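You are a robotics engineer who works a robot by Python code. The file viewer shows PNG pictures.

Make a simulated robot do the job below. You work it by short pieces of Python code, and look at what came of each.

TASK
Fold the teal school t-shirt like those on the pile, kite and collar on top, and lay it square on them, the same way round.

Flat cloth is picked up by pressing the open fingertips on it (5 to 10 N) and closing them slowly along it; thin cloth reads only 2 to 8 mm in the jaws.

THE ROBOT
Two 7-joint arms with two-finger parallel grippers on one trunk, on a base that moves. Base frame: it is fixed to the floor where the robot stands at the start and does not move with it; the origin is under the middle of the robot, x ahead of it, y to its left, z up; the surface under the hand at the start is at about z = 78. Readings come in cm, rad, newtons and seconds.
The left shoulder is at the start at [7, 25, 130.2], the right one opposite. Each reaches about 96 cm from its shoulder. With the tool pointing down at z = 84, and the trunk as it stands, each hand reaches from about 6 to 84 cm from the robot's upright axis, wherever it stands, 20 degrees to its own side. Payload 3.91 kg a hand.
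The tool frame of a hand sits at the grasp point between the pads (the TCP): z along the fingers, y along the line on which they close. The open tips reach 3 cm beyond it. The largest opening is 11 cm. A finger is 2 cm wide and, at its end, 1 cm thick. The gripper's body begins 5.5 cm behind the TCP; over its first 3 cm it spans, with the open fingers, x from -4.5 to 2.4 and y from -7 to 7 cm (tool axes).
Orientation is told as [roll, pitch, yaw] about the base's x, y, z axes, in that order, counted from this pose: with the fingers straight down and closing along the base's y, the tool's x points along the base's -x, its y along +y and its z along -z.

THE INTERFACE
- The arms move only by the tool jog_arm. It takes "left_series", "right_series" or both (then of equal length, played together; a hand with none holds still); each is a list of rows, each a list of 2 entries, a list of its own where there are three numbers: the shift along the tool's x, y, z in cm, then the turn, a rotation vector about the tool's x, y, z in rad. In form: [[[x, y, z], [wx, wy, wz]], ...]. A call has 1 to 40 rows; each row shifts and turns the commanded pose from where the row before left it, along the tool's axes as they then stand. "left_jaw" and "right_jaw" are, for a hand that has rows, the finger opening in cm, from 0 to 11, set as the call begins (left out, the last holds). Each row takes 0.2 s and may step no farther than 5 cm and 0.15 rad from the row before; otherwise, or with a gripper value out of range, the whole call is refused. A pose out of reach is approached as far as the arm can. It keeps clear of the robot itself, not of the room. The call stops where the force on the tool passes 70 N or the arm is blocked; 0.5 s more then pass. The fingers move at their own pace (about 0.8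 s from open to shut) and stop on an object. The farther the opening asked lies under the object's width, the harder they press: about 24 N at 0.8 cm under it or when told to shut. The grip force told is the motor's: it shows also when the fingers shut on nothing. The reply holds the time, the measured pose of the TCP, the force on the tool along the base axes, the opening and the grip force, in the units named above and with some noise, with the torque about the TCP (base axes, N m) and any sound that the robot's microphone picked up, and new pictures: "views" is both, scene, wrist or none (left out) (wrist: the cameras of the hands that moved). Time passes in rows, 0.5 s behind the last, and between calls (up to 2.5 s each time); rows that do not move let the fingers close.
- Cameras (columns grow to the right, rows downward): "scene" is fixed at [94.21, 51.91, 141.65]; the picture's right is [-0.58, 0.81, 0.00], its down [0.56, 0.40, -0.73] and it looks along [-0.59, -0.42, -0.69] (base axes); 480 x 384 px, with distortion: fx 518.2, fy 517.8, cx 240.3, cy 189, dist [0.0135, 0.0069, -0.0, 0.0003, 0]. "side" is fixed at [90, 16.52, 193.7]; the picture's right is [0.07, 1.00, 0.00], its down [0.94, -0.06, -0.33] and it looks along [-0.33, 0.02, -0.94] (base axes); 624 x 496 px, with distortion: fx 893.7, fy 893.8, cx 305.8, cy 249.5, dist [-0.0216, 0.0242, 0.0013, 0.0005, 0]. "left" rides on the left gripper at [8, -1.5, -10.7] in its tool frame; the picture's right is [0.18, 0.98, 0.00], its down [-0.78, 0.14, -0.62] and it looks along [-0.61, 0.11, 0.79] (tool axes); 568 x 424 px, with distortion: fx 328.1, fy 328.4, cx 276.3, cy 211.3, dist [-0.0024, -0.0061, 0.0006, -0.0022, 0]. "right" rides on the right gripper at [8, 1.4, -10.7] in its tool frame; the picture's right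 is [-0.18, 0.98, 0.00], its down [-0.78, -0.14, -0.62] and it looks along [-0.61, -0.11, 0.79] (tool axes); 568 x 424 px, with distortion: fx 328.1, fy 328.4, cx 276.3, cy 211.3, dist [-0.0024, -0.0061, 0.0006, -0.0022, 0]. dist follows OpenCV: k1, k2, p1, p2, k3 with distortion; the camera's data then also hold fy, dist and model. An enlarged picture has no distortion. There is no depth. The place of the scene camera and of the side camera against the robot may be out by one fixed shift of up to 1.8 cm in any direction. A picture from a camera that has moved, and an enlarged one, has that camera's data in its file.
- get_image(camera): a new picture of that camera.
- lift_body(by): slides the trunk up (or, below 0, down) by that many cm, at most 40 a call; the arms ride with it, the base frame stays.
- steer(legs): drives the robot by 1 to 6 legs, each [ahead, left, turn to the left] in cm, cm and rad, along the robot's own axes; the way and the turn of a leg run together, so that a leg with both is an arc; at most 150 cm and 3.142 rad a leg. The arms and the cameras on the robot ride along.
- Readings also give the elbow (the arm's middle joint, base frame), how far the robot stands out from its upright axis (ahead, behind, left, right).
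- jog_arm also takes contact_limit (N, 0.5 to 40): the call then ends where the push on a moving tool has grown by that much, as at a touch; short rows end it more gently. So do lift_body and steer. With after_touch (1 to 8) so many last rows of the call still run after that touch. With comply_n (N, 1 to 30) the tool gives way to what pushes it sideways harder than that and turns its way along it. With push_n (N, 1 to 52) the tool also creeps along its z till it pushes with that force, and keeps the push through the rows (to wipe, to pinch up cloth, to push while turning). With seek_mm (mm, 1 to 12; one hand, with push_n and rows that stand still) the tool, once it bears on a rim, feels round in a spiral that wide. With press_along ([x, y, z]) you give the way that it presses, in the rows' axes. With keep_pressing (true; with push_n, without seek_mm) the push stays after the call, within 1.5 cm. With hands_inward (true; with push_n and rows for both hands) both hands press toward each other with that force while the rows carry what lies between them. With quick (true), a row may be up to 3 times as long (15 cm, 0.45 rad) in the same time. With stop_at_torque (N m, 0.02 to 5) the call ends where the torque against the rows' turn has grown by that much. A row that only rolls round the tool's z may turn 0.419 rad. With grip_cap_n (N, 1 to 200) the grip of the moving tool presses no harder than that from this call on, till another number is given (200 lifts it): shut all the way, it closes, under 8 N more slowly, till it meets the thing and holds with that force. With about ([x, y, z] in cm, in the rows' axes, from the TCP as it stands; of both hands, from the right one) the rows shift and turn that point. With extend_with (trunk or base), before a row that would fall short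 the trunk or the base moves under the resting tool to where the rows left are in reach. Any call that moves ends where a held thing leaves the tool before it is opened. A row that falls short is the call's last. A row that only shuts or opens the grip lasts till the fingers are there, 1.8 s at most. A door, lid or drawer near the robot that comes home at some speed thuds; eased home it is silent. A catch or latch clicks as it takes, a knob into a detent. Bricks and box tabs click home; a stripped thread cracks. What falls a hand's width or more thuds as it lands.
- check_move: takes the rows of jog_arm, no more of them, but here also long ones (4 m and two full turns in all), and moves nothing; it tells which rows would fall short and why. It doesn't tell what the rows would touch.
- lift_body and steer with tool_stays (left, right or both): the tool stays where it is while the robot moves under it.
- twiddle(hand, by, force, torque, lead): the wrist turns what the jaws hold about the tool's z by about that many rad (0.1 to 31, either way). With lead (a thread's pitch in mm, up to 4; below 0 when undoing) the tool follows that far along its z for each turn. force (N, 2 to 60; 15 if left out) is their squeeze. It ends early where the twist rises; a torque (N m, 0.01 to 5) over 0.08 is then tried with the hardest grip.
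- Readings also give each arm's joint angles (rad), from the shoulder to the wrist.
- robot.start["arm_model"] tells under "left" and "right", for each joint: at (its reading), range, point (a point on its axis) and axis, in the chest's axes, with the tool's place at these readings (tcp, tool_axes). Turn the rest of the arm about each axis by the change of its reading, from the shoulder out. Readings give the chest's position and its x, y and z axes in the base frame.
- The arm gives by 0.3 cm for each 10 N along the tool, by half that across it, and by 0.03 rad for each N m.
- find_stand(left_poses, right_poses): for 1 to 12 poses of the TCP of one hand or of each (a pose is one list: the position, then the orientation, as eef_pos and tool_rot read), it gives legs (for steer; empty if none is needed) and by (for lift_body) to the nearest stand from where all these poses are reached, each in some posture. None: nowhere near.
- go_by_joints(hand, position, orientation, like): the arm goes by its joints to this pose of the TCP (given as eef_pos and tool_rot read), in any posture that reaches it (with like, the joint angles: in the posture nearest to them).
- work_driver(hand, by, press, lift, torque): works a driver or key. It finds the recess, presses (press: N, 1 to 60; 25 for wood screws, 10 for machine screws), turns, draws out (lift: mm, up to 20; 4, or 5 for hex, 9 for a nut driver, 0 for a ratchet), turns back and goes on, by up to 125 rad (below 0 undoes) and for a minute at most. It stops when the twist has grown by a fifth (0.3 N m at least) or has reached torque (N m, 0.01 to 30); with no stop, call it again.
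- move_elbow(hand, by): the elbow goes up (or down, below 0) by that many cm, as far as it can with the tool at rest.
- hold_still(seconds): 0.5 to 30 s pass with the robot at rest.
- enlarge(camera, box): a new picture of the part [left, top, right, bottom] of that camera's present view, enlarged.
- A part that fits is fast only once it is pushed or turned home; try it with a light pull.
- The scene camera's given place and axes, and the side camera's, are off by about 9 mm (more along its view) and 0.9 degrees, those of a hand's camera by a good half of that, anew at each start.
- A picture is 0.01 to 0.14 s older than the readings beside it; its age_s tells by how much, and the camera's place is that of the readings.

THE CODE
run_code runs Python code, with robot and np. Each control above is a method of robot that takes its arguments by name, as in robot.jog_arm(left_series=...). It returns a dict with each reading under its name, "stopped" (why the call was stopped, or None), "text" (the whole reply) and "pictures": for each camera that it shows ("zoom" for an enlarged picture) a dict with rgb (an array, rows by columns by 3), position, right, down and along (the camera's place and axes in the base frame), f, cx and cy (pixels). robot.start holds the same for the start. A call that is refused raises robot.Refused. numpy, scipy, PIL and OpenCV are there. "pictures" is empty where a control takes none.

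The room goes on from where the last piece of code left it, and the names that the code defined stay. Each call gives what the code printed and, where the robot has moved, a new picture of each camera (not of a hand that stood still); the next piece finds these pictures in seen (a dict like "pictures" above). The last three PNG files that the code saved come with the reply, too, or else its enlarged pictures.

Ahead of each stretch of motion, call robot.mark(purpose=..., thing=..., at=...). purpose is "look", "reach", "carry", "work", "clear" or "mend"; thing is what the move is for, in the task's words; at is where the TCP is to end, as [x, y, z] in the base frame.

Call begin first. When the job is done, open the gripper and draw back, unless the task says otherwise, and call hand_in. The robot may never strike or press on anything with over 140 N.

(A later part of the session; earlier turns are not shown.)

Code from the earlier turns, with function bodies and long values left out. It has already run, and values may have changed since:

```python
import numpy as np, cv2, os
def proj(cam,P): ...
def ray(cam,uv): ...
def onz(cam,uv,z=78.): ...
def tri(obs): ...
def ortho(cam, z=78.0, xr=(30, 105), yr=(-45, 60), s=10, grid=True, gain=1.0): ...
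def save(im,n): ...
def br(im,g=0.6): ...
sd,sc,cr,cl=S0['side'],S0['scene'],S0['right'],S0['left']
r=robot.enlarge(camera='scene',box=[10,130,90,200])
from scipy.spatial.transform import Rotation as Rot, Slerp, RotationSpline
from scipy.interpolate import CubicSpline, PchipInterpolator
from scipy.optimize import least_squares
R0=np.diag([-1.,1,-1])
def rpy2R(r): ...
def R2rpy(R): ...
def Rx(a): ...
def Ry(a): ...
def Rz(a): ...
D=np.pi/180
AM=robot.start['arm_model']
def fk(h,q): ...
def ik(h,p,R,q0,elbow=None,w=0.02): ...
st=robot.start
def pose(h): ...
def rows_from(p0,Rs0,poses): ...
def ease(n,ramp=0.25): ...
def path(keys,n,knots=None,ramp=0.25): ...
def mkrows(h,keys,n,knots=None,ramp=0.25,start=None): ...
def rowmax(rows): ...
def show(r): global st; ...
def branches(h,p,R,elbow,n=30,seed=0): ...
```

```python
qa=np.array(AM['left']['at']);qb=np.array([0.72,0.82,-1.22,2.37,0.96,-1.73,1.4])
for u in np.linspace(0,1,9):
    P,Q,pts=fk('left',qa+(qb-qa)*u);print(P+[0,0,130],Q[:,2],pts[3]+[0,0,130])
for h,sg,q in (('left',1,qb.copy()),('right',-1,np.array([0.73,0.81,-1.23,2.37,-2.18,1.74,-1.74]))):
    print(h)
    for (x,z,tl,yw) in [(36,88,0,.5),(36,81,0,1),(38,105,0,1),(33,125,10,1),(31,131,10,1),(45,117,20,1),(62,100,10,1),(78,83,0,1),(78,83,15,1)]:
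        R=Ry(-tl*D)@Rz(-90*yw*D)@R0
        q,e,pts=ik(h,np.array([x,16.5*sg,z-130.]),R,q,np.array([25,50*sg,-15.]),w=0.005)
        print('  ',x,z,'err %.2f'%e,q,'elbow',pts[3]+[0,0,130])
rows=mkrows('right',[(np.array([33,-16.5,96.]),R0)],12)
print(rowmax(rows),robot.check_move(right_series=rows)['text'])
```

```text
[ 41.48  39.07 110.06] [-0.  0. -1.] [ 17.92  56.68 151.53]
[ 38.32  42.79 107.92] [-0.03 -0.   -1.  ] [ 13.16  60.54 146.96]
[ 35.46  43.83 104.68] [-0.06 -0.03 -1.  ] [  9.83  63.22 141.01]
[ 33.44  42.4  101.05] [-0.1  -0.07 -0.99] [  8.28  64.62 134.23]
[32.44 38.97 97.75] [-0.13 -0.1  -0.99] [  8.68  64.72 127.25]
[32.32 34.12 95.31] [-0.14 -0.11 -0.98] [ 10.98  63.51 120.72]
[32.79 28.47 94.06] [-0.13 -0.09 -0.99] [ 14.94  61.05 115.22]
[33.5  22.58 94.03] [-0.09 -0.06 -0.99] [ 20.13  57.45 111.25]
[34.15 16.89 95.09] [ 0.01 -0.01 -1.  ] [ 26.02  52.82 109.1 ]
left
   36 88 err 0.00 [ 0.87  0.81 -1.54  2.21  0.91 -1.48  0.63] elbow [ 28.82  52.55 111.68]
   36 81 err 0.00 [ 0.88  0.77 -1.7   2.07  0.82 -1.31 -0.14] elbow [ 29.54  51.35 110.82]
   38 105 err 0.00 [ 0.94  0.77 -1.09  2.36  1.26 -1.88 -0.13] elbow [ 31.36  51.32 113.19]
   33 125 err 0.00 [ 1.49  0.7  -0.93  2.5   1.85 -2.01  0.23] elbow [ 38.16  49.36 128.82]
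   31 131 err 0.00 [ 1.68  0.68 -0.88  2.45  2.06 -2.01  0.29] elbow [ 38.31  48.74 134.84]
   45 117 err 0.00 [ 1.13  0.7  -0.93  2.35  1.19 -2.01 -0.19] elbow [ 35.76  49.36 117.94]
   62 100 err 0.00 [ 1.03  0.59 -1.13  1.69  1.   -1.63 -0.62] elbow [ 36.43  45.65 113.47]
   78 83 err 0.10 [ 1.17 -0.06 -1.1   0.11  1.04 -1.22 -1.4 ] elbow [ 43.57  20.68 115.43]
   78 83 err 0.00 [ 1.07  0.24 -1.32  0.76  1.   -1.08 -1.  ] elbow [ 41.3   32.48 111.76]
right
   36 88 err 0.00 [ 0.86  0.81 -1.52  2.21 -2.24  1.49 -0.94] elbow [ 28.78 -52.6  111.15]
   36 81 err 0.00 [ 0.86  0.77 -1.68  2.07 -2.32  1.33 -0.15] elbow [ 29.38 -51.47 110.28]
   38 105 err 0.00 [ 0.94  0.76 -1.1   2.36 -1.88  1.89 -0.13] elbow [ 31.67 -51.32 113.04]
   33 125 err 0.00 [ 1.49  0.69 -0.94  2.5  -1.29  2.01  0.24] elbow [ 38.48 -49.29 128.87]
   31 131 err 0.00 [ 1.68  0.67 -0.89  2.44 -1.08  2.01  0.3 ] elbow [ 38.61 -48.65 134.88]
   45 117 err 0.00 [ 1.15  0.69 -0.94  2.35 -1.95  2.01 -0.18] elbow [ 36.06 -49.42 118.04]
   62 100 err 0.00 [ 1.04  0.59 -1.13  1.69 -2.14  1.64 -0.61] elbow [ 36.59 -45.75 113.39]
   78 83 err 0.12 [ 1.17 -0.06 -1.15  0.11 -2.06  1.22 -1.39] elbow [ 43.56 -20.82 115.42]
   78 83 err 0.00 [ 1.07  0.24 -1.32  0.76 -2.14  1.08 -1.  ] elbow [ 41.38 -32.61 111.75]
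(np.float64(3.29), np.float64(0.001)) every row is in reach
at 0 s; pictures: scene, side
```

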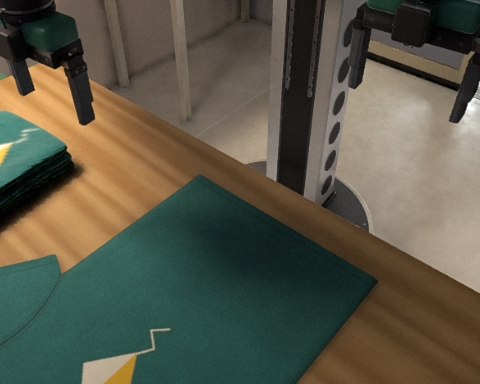

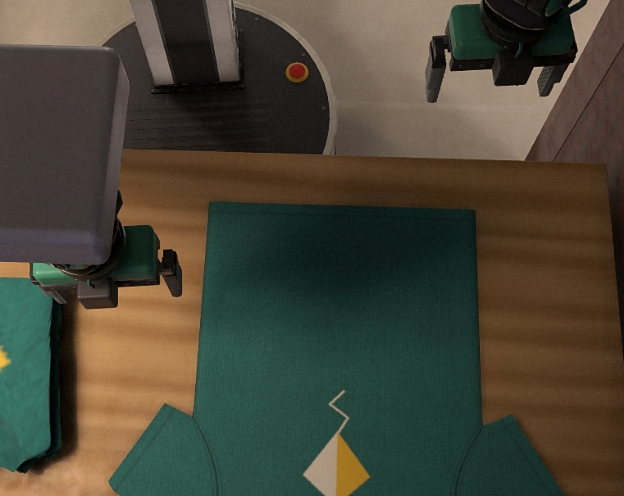

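```python
robot.mark(purpose='reach',thing='hem of the teal t-shirt',at=[32,-16.5,95])
rows=mkrows('right',[(np.array([53,-14,103.]),R0)],7)
r=robot.jog_arm(right_series=rows,views='wrist');show(r);P1=r['pictures']['right']
rows=mkrows('right',[(np.array([32,-16.5,95.]),R0)],9)
r=robot.jog_arm(right_series=rows,right_jaw=5.5,views='wrist');show(r);P2=r['pictures']['right']
robot.mark(purpose='reach',thing='hem of the teal t-shirt',at=[32,16.5,95])
r=robot.go_by_joints(hand='left',position=[32,16.5,95],orientation=[0,0,0],like=[0.72,0.82,-1.22,2.4,0.96,-1.73,1.4]);show(r)
save(cv2.resize(br(P1['rgb'],0.8),None,fx=2,fy=2,interpolation=cv2.INTER_CUBIC),'z1.png')
```

```text
t 2.5 stopped None
left [ 42.27  39.31 109.77] [0.   0.52 0.29] F [0.2, -0.2, 0.2] gap 11.0 0.2 elb [18.49, 56.88, 151.5] q [-0.412, 2.215, 0.054, 2.224, 1.859, -0.906, 0.712]
right [ 52.89 -14.13 103.05] [0. 0. 0.] F [0.0, 0.2, -0.1] gap 11.0 0.0 elb [37.41, -47.69, 117.39] q [1.154, 0.651, -1.267, 1.923, -1.871, 1.716, -1.943]
base [0.56, -0.08, -0.003] chest [0.42, 0.1, 130.14]
t 4.8 stopped None
left [ 42.3   39.3  109.76] [0.   0.52 0.29] F [0.3, -0.3, 0.3] gap 11.0 0.0 elb [18.59, 56.91, 151.51] q [-0.415, 2.217, 0.058, 2.22, 1.859, -0.906, 0.712]
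right [ 32.04 -16.54  94.95] [-0.11  0.11  0.  ] F [-0.2, 0.1, 0.2] gap 5.53 0.0 elb [28.8, -53.49, 112.42] q [0.876, 0.841, -1.447, 2.429, -2.175, 1.648, -1.606]
base [0.56, -0.08, -0.003] chest [0.37, 0.07, 130.15]
Traceback (most recent call last):
  File "code10", line 8, in <module>
    r=robot.go_by_joints(hand='left',position=[32,16.5,95],orientation=[0,0,0],like=[0.72,0.82,-1.22,2.4,0.96,-1.73,1.4]);show(r)
Refused: it found no way there; nothing moved
at 5 s; pictures: scene, right, side
```

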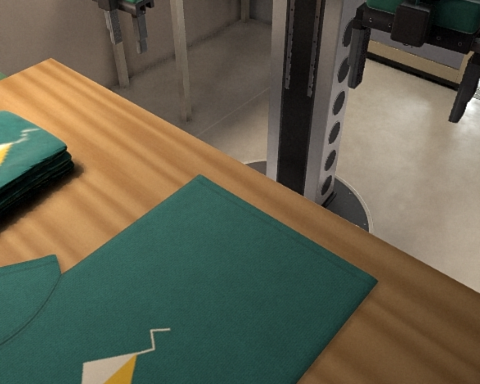

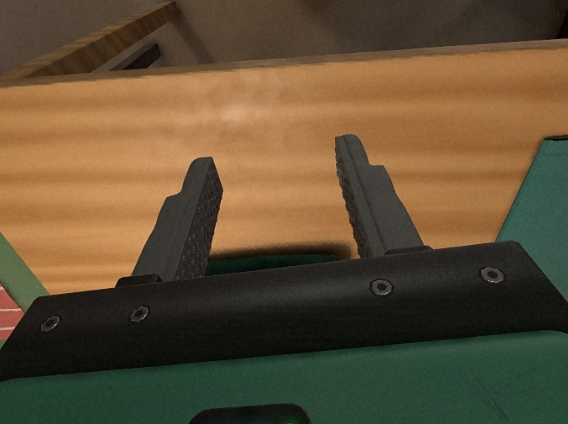

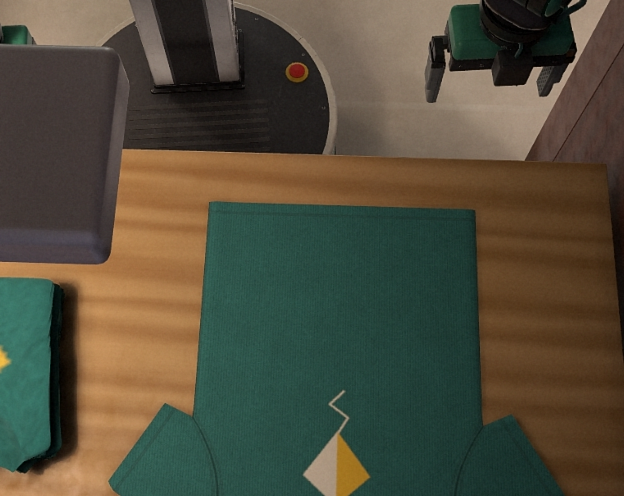

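```python
save(cv2.resize(br(P1['rgb'],0.8),None,fx=2,fy=2,interpolation=cv2.INTER_CUBIC),'z1.png')
save(cv2.resize(br(P2['rgb'],0.45),None,fx=2,fy=2,interpolation=cv2.INTER_CUBIC),'z2.png')
for tgt in ([32,16.5,95],[34,16.5,84],[45,41,82]):
    rows=mkrows('left',[(np.array(tgt,float),R0)],14)
    print(tgt,rowmax(rows),robot.check_move(left_series=rows)['text'])
print(robot.find_stand(left_poses=[[45,41,81,0,0,-1.67],[88,37,83,0,0,-1.67]],right_poses=[[42,8,81,0,0,-1.67],[85,4,83,0,0,-1.67]])['text'])
```

```text
[32, 16.5, 95] (np.float64(2.53), np.float64(0.001)) left hand would fall short: row 12, 13, 14 (row 12: joint 1, 2 at its end (1 is at the shoulder); short by 2.4 cm and 0.0 rad; another posture of the arm reaches the last pose; with extend_with the robot looks for a place from which the rows are in reach)
[34, 16.5, 84] (np.float64(3.08), np.float64(0.001)) left hand would fall short: row 9, 10, 11, 12, 13, 14 (row 9: joint 1, 2 at its end (1 is at the shoulder); short by 0.9 cm and 0.0 rad; another posture of the arm reaches the last pose; with extend_with the robot looks for a place from which the rows are in reach)
[45, 41, 82] (np.float64(2.43), np.float64(0.001)) left hand would fall short: row 11, 12, 13, 14 (row 11: joint 1, 2 at its end (1 is at the shoulder); short by 0.3 cm and 0.0 rad; another posture of the arm reaches the last pose; with extend_with the robot looks for a place from which the rows are in reach)
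legs: [[30.0, 7.5, 0.0]]
by: 0.0
at 5 s; pictures: scene, side, z1.png, z2.png
```

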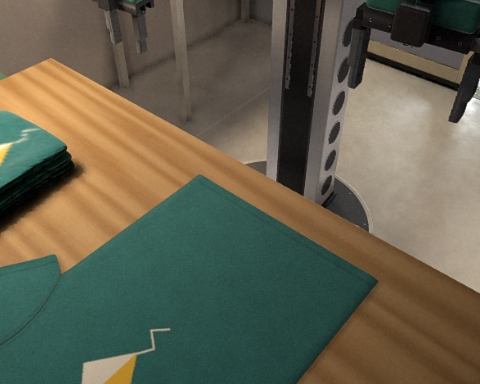

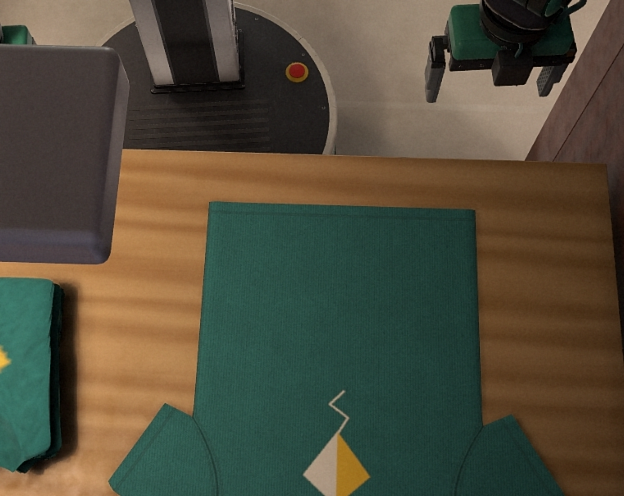

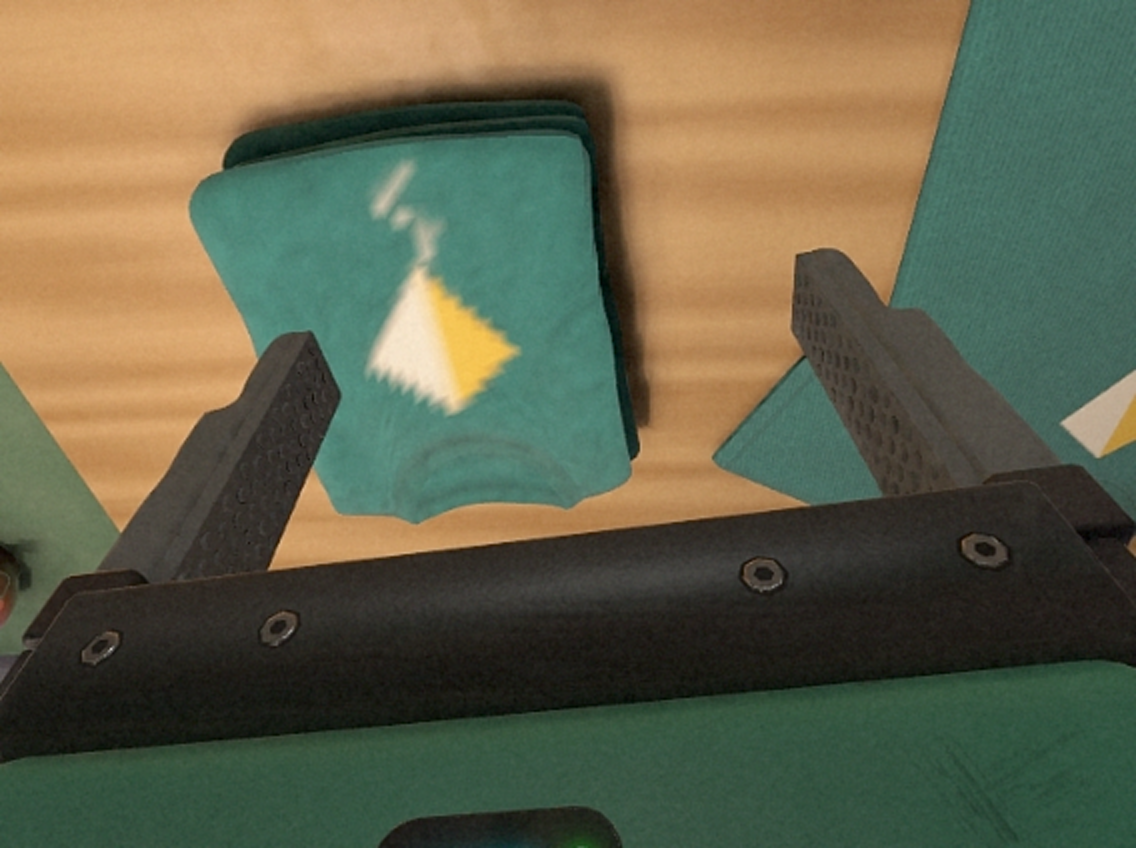

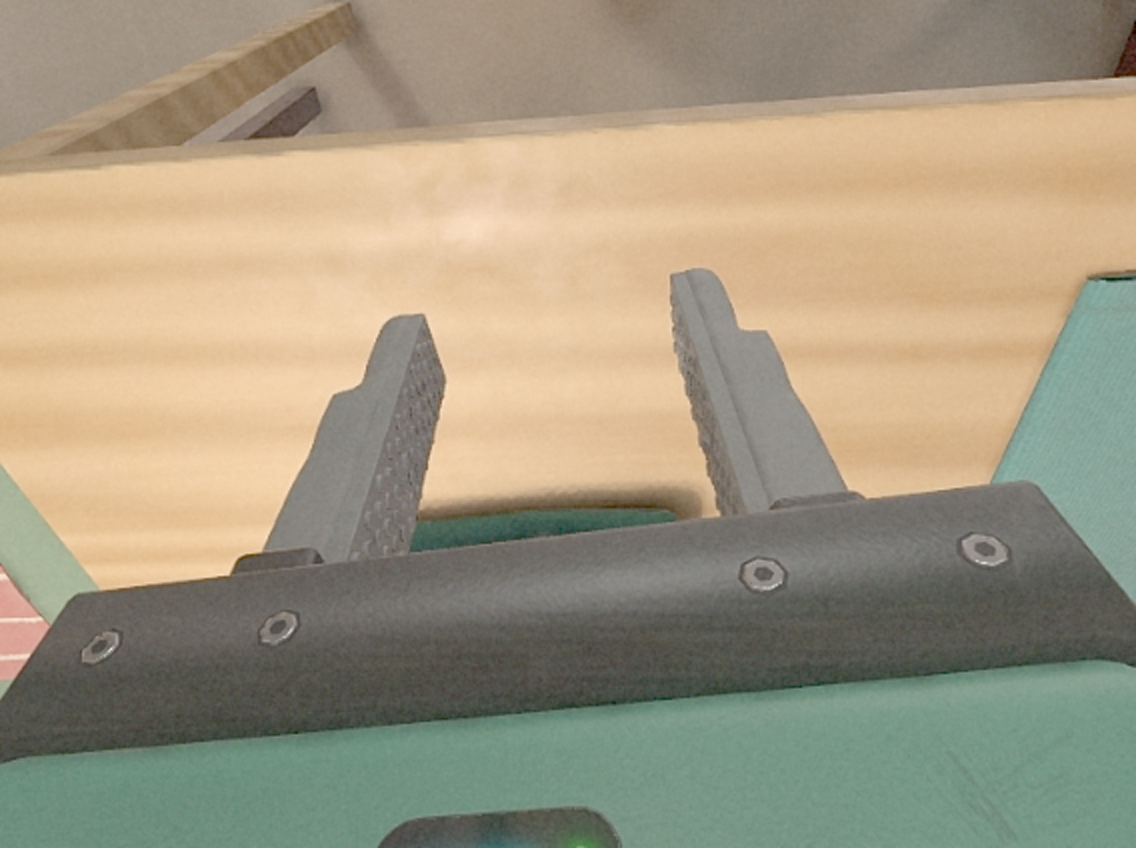

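```python
robot.mark(purpose='reach',thing='hem of the teal t-shirt',at=[34,17,97])
done=False
for tgt,el in (([34,17,97],[24,54,-14]),([34,17,97],[25,52,0]),([36,22,100],[24,58,-10])):
    q,e,pts=ik('left',np.array(tgt,float)-[0.4,0.1,130.1],R0,qb,np.array(el,float),w=0.05)
    print(q,e,pts[3])
    try:
        r=robot.go_by_joints(hand='left',position=tgt,orientation=[0,0,0],like=list(map(float,q)));show(r);done=True;break
    except robot.Refused as ex: print(ex)
```

```text
[ 0.91  0.85 -1.38  2.4   1.05 -1.67  1.49] 0.019786837148923573 [ 28.82  53.57 -16.67]
t 6.1 stopped stopped (left hand): the arm was blocked; the commanded pose is now the measured one
left [ 40.5   41.55 109.02] [-0.11  0.8   4.98] F [-0.2, -0.6, 0.2] gap 11.0 0.0 elb [15.6, 58.9, 149.58] q [-0.325, 2.131, -0.042, 2.236, 1.803, -0.949, 0.756]
right [ 31.99 -16.53  95.  ] [0.   0.11 0.  ] F [-0.1, 0.0, 0.1] gap 5.53 0.0 elb [28.89, -53.4, 112.31] q [0.878, 0.838, -1.445, 2.431, -2.173, 1.649, -1.604]
base [0.56, -0.08, -0.003] chest [0.34, -0.03, 130.14]
at 6 s; pictures: scene, left, side
```

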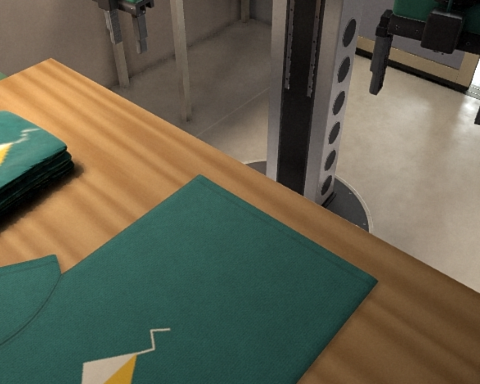

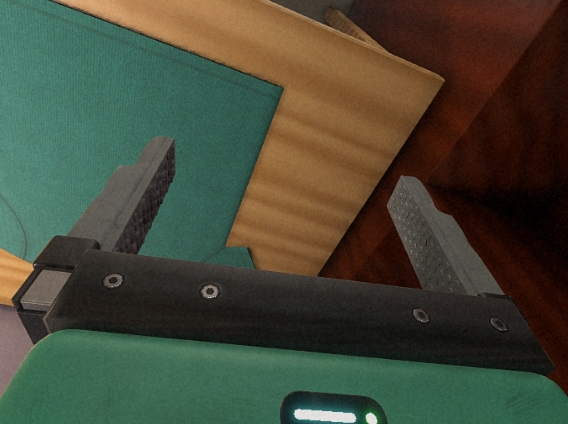

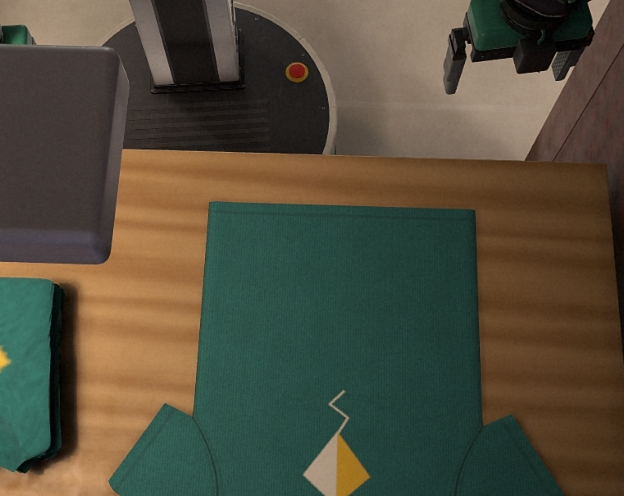

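```python
L2=seen['left']
save(cv2.resize(br(L2['rgb'],0.45),None,fx=2,fy=2,interpolation=cv2.INTER_CUBIC),'z1.png')
r=robot.enlarge(camera='left',box=[290,0,568,210]);ZL=r['pictures']['zoom'];save(br(ZL['rgb'],0.45),'z2.png')
print(st['text'])
for p in [(370,33),(391,0)]: print(onz(L2,p,0))
print('right cam floor line',onz(P2,(557,37),0),onz(P2,(568,10),0),'leg',onz(P2,(177,15),0))
print(onz(L2,(326,12),0),onz(L2,(444,79)))
```

```text
t: 6.1
left_eef_pos: [40.5, 41.55, 109.02]
left_tool_rot: [-0.002, 0.014, 0.087]
left_contact_force: [-0.2, -0.6, 0.2]
left_ft_torque: [0.09, -0.02, -0.01]
left_finger_gap: 11.0
left_grasp_force: 0.0
left_joint angles: [-0.325, 2.131, -0.042, 2.236, 1.803, -0.949, 0.756]
left_elbow: [15.6, 58.9, 149.58]
right_eef_pos: [31.99, -16.53, 95.0]
right_tool_rot: [0.0, 0.002, 0.0]
right_contact_force: [-0.1, 0.0, 0.1]
right_ft_torque: [0.0, -0.01, -0.01]
right_finger_gap: 5.53
right_grasp_force: 0.0
right_joint angles: [0.878, 0.838, -1.445, 2.431, -2.173, 1.649, -1.604]
right_elbow: [28.89, -53.4, 112.31]
the left forearm leant on something, up to 26 N
trunk travel left (down, up): [-73.7, 20.3]
robot x, y, heading: [0.56, -0.08, -0.003]
stands out: [47.0, 29.0, 68.0, 61.0]
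chest position: [0.34, -0.03, 130.14]
chest axes: [[1.0, 0.0001, -0.0026], [-0.0001, 1.0, 0.0001], [0.0026, -0.0001, 1.0]]
stops so far: 1
stopped (left hand): the arm was blocked; the commanded pose is now the measured one
[42.16 73.77  0.  ]
[32.02 76.19  0.  ]
right cam floor line [56.16 62.07  0.  ] [49.36 62.97  0.  ] leg [ 31.77 -44.79   0.  ]
[40.42 57.89  0.  ] [38.24 62.38 78.  ]
at 6 s; pictures: z1.png, z2.png
```

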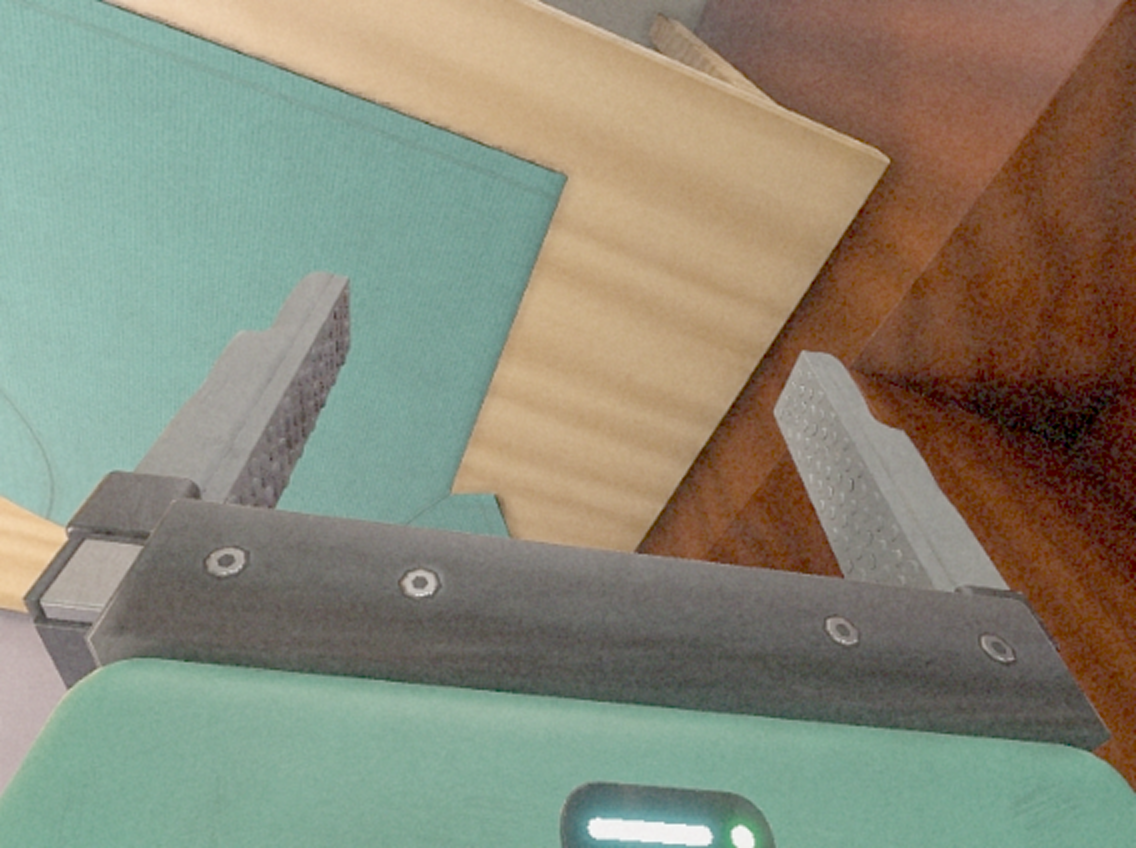

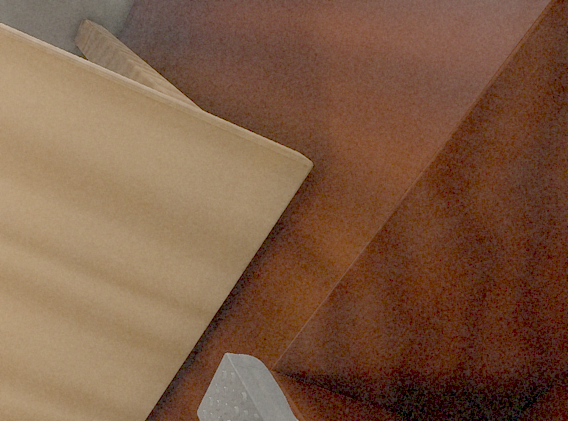

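```python
STD=set(robot.start.keys())
def show(r):
    global st
    st=r
    print('t',r['t'],'stopped',r['stopped'])
    for h in ('left','right'):
        print(h,np.array(r[h+'_eef_pos']),np.array(r[h+'_tool_rot'])/D,'F',r[h+'_contact_force'],'gap',r[h+'_finger_gap'],r[h+'_grasp_force'],'elb',r[h+'_elbow'],'cab %.1f'%cab(r[h+'_elbow']),'q',r[h+'_joint angles'])
    print('base',r['robot x, y, heading'],'chest',r['chest position'])
    for l in r['text'].split('\n'):
        if l.split(':')[0] not in STD: print('  >',l)
def cab(p): return 66-0.098*(p[0]-15)-p[1]-9     # elbow's clearance from the cabinet face
print('floor line',onz(L2,(349,20),0),onz(L2,(357,0),0))
def fkj(h,q):
    m=AM[h];R=np.eye(3);t=np.zeros(3);pts=[];ax=[]
    for i in range(7):
        p=np.array(m['point'][i]);a=np.array(m['axis'][i]);a=a/np.linalg.norm(a)
        pts.append(R@p+t);ax.append(R@a)
        th=q[i]-m['at'][i];K=np.array([[0,-a[2],a[1]],[a[2],0,-a[0]],[-a[1],a[0],0]])
        Ri=np.eye(3)+np.sin(th)*K+(1-np.cos(th))*K@K
        t=R@(p-Ri@p)+t;R=R@Ri
    P=R@np.array(m['tcp'])+t;pts=np.array(pts);ax=np.array(ax)
    J=np.vstack([np.cross(ax,P-pts).T,20*ax.T])
    return P,R@np.array(m['tool_axes']).T,pts,J
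def track(h,q,p,R,k=0.0,it=6):
    rg=np.array(AM[h]['range'])+[0.03,-0.03];q=q.copy()
    for i in range(it):
        P,Q,pts,J=fkj(h,q)
        e=np.r_[p-P,20*Rot.from_matrix(R@Q.T).as_rotvec()]
        free=np.ones(7,bool)
        for _ in range(3):
            Jf=J*free;dq=Jf.T@np.linalg.solve(Jf@Jf.T+0.3*np.eye(6),e)
            bad=((q+dq<rg[:,0])&(dq<0))|((q+dq>rg[:,1])&(dq>0))
            if not (bad&free).any():break
            free&=~bad
        q=np.clip(q+np.clip(dq,-.3,.3),rg[:,0],rg[:,1])
    P,Q,pts,J=fkj(h,q)
    return q,np.linalg.norm(np.r_[p-P,20*Rot.from_matrix(R@Q.T).as_rotvec()]),pts
q=np.array(AM['right']['at']);c=np.array([0.45,0.1,130.1])
for a,b in (([60.52,-0.89,103.29],[53,-14,103.]),([53,-14,103.],[32,-16.5,95])):
    for u in np.linspace(0,1,10): q,e,pts=track('right',q,np.array(a)+(np.array(b)-np.array(a))*u-c,R0)
    print(q,e,pts[3]+c)
# pile
for n,a,b in (('kite top',(88,167),(227,207)),('kite right',(114,130),(260,176)),('kite foot',(47,80),(210,132)),('collar tip',(172,223.5),(286,254.5)),('far corner',(44,226),(167,256))):
    print(n,tri([(cr,a),(P1,b)]))
save(ortho(P1,z=82.5,xr=(45,85),yr=(-42,-2),s=22,gain=1.2),'z1.png')
save(cv2.resize(br(P1['rgb'][150:330,0:120],0.6),None,fx=4,fy=4,interpolation=cv2.INTER_CUBIC),'z2.png')
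print(onz(P1,(5,290)))
```

```text
floor line [40.54 65.73  0.  ] [34.84 66.03 -0.  ]
[ 1.04  0.6  -1.13  1.9  -1.95  1.81 -1.99] 1.6382927376701667e-14 [ 36.76 -46.28 113.78]
[ 0.73  0.81 -1.29  2.42 -2.21  1.74 -1.67] 2.949018528808807e-14 [ 26.65 -52.82 108.98]
kite top (array([ 66.06, -22.28,  83.85]), [array([-0.3,  1. ]), array([ 0.2, -0.9])])
kite right (array([ 62.84, -17.75,  83.58]), [array([-0.3,  1.1]), array([ 0.3, -1. ])])
kite foot (array([ 57.32, -21.7 ,  83.04]), [array([-0.1,  0.6]), array([ 0.1, -0.5])])
collar tip (array([ 75.69, -17.02,  82.97]), [array([-0.3,  0.9]), array([ 0.2, -0.8])])
far corner (array([ 72.84, -32.36,  83.33]), [array([-0.3,  0.7]), array([ 0.2, -0.6])])
[ 80.68 -66.05  78.  ]
at 6 s; pictures: z1.png, z2.png
```

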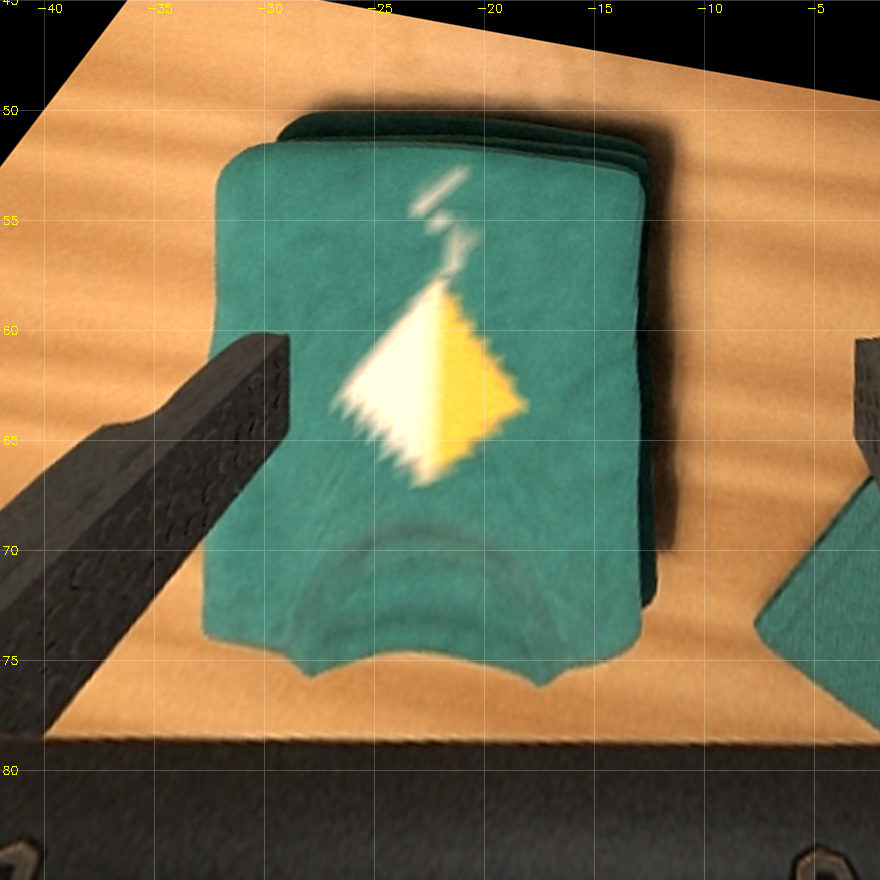

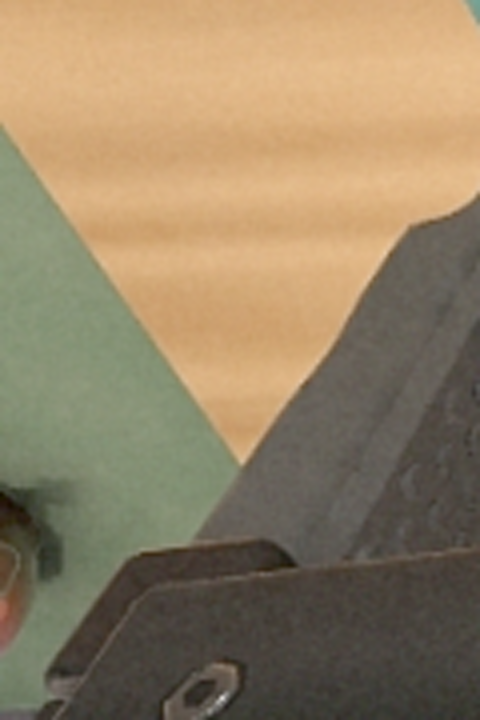

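```python
def segd(a,b,c,d):
    t=np.linspace(0,1,12)[:,None];A=a+(b-a)*t;B=c+(d-c)*t
    return np.linalg.norm(A[:,None]-B[None],axis=2).min()
def sim(base,qs,keysL,keysR,n=6,verbose=False,label=''):
    bx,by,hd,cz=base;Rb=Rz(hd);c=np.array([bx,by,cz]);qs=dict(qs)
    cur={}
    for h in qs:
        P,Q,_,_=fkj(h,qs[h]);cur[h]=(c+Rb@P,Rb@Q)
    res=dict(errL=0,errR=0,cab=99,arm=99,top=0)
    for kl,kr in zip(keysL,keysR):
        for u in np.linspace(0,1,n+1)[1:]:
            W={}
            for h,k in (('left',kl),('right',kr)):
                p=cur[h][0]+(np.array(k[0])-cur[h][0])*u
                R=Slerp([0,1],Rot.from_matrix([cur[h][1],k[1]]))(u).as_matrix()
                qs[h],e,pts=track(h,qs[h],Rb.T@(p-c),Rb.T@R,it=4)
                w=c+pts@Rb.T;W[h]=[w[1],w[3],w[5],p];key='err'+h[0].upper();res[key]=max(res[key],e)
                for pp in (w[3],w[5],(w[3]+w[5])/2):
                    if pp[0]>47 and pp[1]<16: res['top']=max(res['top'],pp[2]+8)
            res['cab']=min(res['cab'],cab(W['left'][1]))
            res['arm']=min(res['arm'],min(segd(W['left'][i],W['left'][i+1],W['right'][j],W['right'][j+1]) for i in range(3) for j in range(3)))
        cur={'left':(np.array(kl[0],float),kl[1]),'right':(np.array(kr[0],float),kr[1])}
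        if verbose: print('    L',qs['left'],W['left'][1],' R',qs['right'],W['right'][1])
    print('  ',label,{k:round(float(v),1) for k,v in res.items()})
    return qs
def frame(o,psi):
    Rm=Rz(psi);o=np.array([o[0],o[1],0.])
    def F(s,t,z,yaw=0,fwd=0,side=0):   # fwd: fingers lean along +s ; side: fingers lean along +t
        return (o+Rm@np.array([s,t,z]),Rm@Rx(side*D)@Ry(-fwd*D)@Rz(yaw*D)@R0)
    return F
F0=frame((42.9,24.65),-5.6*D);F1=frame((39,22.5),-10*D)
qL=np.array([0.91,0.85,-1.38,2.4,1.05,-1.67,1.49]);qR=np.array(st['right_joint angles'])
def job(b1,b2,v=False):
    print(b1,b2)
    b1=(b1[0],b1[1],b1[2]*D,b1[3]);b2=(b2[0],b2[1],b2[2]*D,b2[3])
    qs={'left':qL,'right':qR}
    qs=sim(b1,qs,[F0(2,16.5,81,-90)],[F0(2,-16.5,81,-90)],label='to hem',verbose=v)
    ks=[(0,110),(0,131),(15,116),(30,100),(47,83)]
    qs=sim(b1,qs,[F1(s,16.5,z,-90) for s,z in ks],[F1(s,-16.5,z,-90) for s,z in ks],label='flip',verbose=v)
    qs=sim(b1,qs,[F1(30,10,97,-45),F1(14,-25,90,0,10),F1(14,-25,81,0,10),F1(14,-9.5,95,0,10),F1(14,6,83,0,10,-20)],[F1(45,-16,88,-60,10),F1(45,-16.5,86,0,25),F1(45,-16.5,81,0,25),F1(45,-9.5,88,0,25),F1(45,-2.5,83,0,25,-20)],label='right flap',verbose=v)
    qs=sim(b2,qs,[F1(14,25,90,0,10),F1(14,25,81,0,10),F1(14,9.5,95,0,10),F1(14,-6,83,0,10,20)],[F1(45,16.5,88,0,30),F1(45,16.5,81,0,30),F1(45,9.5,88,0,30),F1(45,2.5,83,0,30,20)],label='left flap',verbose=v)
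    ks=[(4,90),(4,81),(25,100),(46,84)]
    qs=sim(b1,qs,[F1(s,7,z,-90,0,-20) for s,z in ks],[F1(s,-7,z,-90,0,20) for s,z in ks],label='half',verbose=v)
job((18,-8,15,130),(18,-8,15,130))
job((20,-8,20,125),(20,-8,20,125))
job((20,-8,12,125),(20,-8,32,125),True)
```

```text
(18, -8, 15, 130) (18, -8, 15, 130)
   to hem {'errL': 0.0, 'errR': 0.0, 'cab': -0.3, 'arm': 32.9, 'top': 119.8}
   flip {'errL': 0.0, 'errR': 0.0, 'cab': -0.6, 'arm': 21.5, 'top': 150.4}
   right flap {'errL': 0.0, 'errR': 0.0, 'cab': 1.9, 'arm': 20.0, 'top': 126.4}
   left flap {'errL': 0.0, 'errR': 10.8, 'cab': -0.4, 'arm': 22.4, 'top': 126.8}
   half {'errL': 0.0, 'errR': 0.0, 'cab': -0.8, 'arm': 11.5, 'top': 125.9}
(20, -8, 20, 125) (20, -8, 20, 125)
   to hem {'errL': 0.0, 'errR': 0.0, 'cab': -0.2, 'arm': 32.7, 'top': 115.6}
   flip {'errL': 0.0, 'errR': 0.0, 'cab': -0.3, 'arm': 21.7, 'top': 150.4}
   right flap {'errL': 0.0, 'errR': 0.0, 'cab': 1.1, 'arm': 20.0, 'top': 123.0}
   left flap {'errL': 0.0, 'errR': 3.1, 'cab': -0.3, 'arm': 22.8, 'top': 122.9}
   half {'errL': 0.0, 'errR': 0.0, 'cab': -0.6, 'arm': 11.5, 'top': 125.9}
(20, -8, 12, 125) (20, -8, 32, 125)
    L [ 0.99  1.4  -1.71  2.08  1.09 -1.02 -1.05] [ 20.12  57.37 120.13]  R [ 0.36  0.01 -1.32  1.9  -2.76  1.96  0.19] [ 45.65 -26.86  87.77]
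   to hem {'errL': 0.0, 'errR': 0.0, 'cab': -0.9, 'arm': 33.0, 'top': 115.6}
    L [ 1.41  1.72 -1.28  2.46  1.69 -1.64 -1.21] [  9.05  55.78 126.34]  R [ 1.29 -0.25 -1.35  2.22 -1.62  1.96  1.25] [ 65.23 -11.92 115.01]
    L [ 0.35  1.86  0.29  2.2   2.21 -1.9  -1.23] [ 11.03  54.54 136.85]  R [ 1.8  -0.28 -0.94  1.99 -1.11  1.97  1.25] [ 64.97 -11.38 134.83]
    L [-0.4   2.16  0.42  2.12  2.02 -1.26 -1.24] [ 24.79  51.88 145.56]  R [ 1.44  0.08 -1.18  2.12 -1.47  1.96  0.85] [ 70.82 -24.22 120.87]
    L [-1.02  2.49  0.57  1.73  2.   -0.92 -1.24] [ 44.32  46.33 140.82]  R [ 1.23  0.35 -1.37  1.93 -1.84  1.76  0.33] [ 69.51 -35.26 112.69]
    L [-1.02  2.49  0.49  1.74  1.77 -0.56 -1.08] [ 44.27  46.43 140.71]  R [ 1.1   0.34 -1.45  1.33 -1.99  1.43 -0.19] [ 67.67 -35.35 108.05]
   flip {'errL': 21.2, 'errR': 0.0, 'cab': -0.7, 'arm': 18.8, 'top': 150.4}
    L [-1.11  2.52  0.67  1.82  1.85 -0.89 -0.23] [ 46.44  45.69 138.58]  R [ 1.21  0.37 -1.55  1.54 -2.08  1.45 -0.5 ] [ 69.07 -36.27 111.75]
    L [-1.11  2.52  0.74  2.38  1.57 -0.51  1.13] [ 46.47  45.6  138.69]  R [ 1.33  0.35 -1.84  1.63 -2.27  1.35 -1.28] [ 70.33 -35.05 115.5 ]
    L [-1.11  2.52  0.5   2.41  1.34 -0.25  1.13] [ 46.32  45.9  138.34]  R [ 1.26  0.32 -1.87  1.55 -2.33  1.28 -1.27] [ 69.65 -34.1  112.8 ]
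    L [-1.11  2.52  0.7   2.48  1.13 -0.77  1.51] [ 46.45  45.66 138.62]  R [ 1.35  0.19 -1.79  1.46 -2.21  1.37 -1.33] [ 70.51 -28.62 115.86]
    L [-1.11  2.52  0.11  2.14  0.56 -0.02  1.73] [ 45.92  46.43 137.94]  R [ 1.26 -0.22 -1.88  0.82 -2.1   1.51 -1.63] [ 65.29 -13.31 112.86]
   right flap {'errL': 23.5, 'errR': 0.0, 'cab': 7.5, 'arm': 21.6, 'top': 123.9}
    L [-1.11  2.53  0.46  1.82  1.8  -0.47  0.18] [ 26.61  51.53 138.34]  R [ 1.33 -0.05 -1.78  0.78 -2.14  1.32 -1.4 ] [ 69.6   -2.05 115.45]
    L [-1.11  2.53  0.33  1.87  1.68 -0.28  0.26] [ 26.43  51.66 138.19]  R [ 1.22 -0.14 -1.81  0.58 -2.17  1.2  -1.44] [ 66.31  -0.1  111.37]
    L [-1.11  2.53  0.7   2.13  1.45 -0.66  0.72] [ 26.85  51.3  138.68]  R [ 1.36  0.17 -1.81  1.16 -2.18  1.38 -1.24] [ 74.32  -9.35 116.42]
    L [-1.11  2.53  0.63  2.35  1.06 -0.57  1.05] [ 26.79  51.37 138.57]  R [ 1.26  0.45 -1.84  1.52 -2.53  1.13 -0.86] [ 76.8  -20.52 113.32]
   left flap {'errL': 19.9, 'errR': 0.0, 'cab': 4.0, 'arm': 23.3, 'top': 124.4}
    L [-0.91  2.26  0.02  2.32  1.71 -0.34 -1.14] [ 35.73  52.15 139.34]  R [ 0.75 -0.04 -1.55  2.03 -2.55  1.67  0.67] [ 57.52 -22.18  95.86]
    L [-1.09  2.02  0.25  2.24  1.59 -0.45 -1.  ] [ 30.21  56.09 131.83]  R [ 0.67  0.02 -1.65  1.89 -2.66  1.47  0.63] [ 55.72 -24.9   93.68]
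    L [-1.    2.41  0.58  1.92  2.27 -0.78 -1.36] [ 41.8   48.52 140.17]  R [ 1.03  0.19 -1.23  1.93 -2.15  1.62  0.35] [ 66.36 -29.57 105.18]
    L [-1.11  2.48  0.57  1.75  2.14 -0.49 -1.32] [ 45.11  47.1  137.97]  R [ 0.97  0.24 -1.22  1.28 -2.09  1.22 -0.26] [ 65.28 -31.83 103.33]
   half {'errL': 18.9, 'errR': 0.0, 'cab': -0.6, 'arm': 14.0, 'top': 125.9}
at 6 s; pictures: none, as the robot has not moved
```

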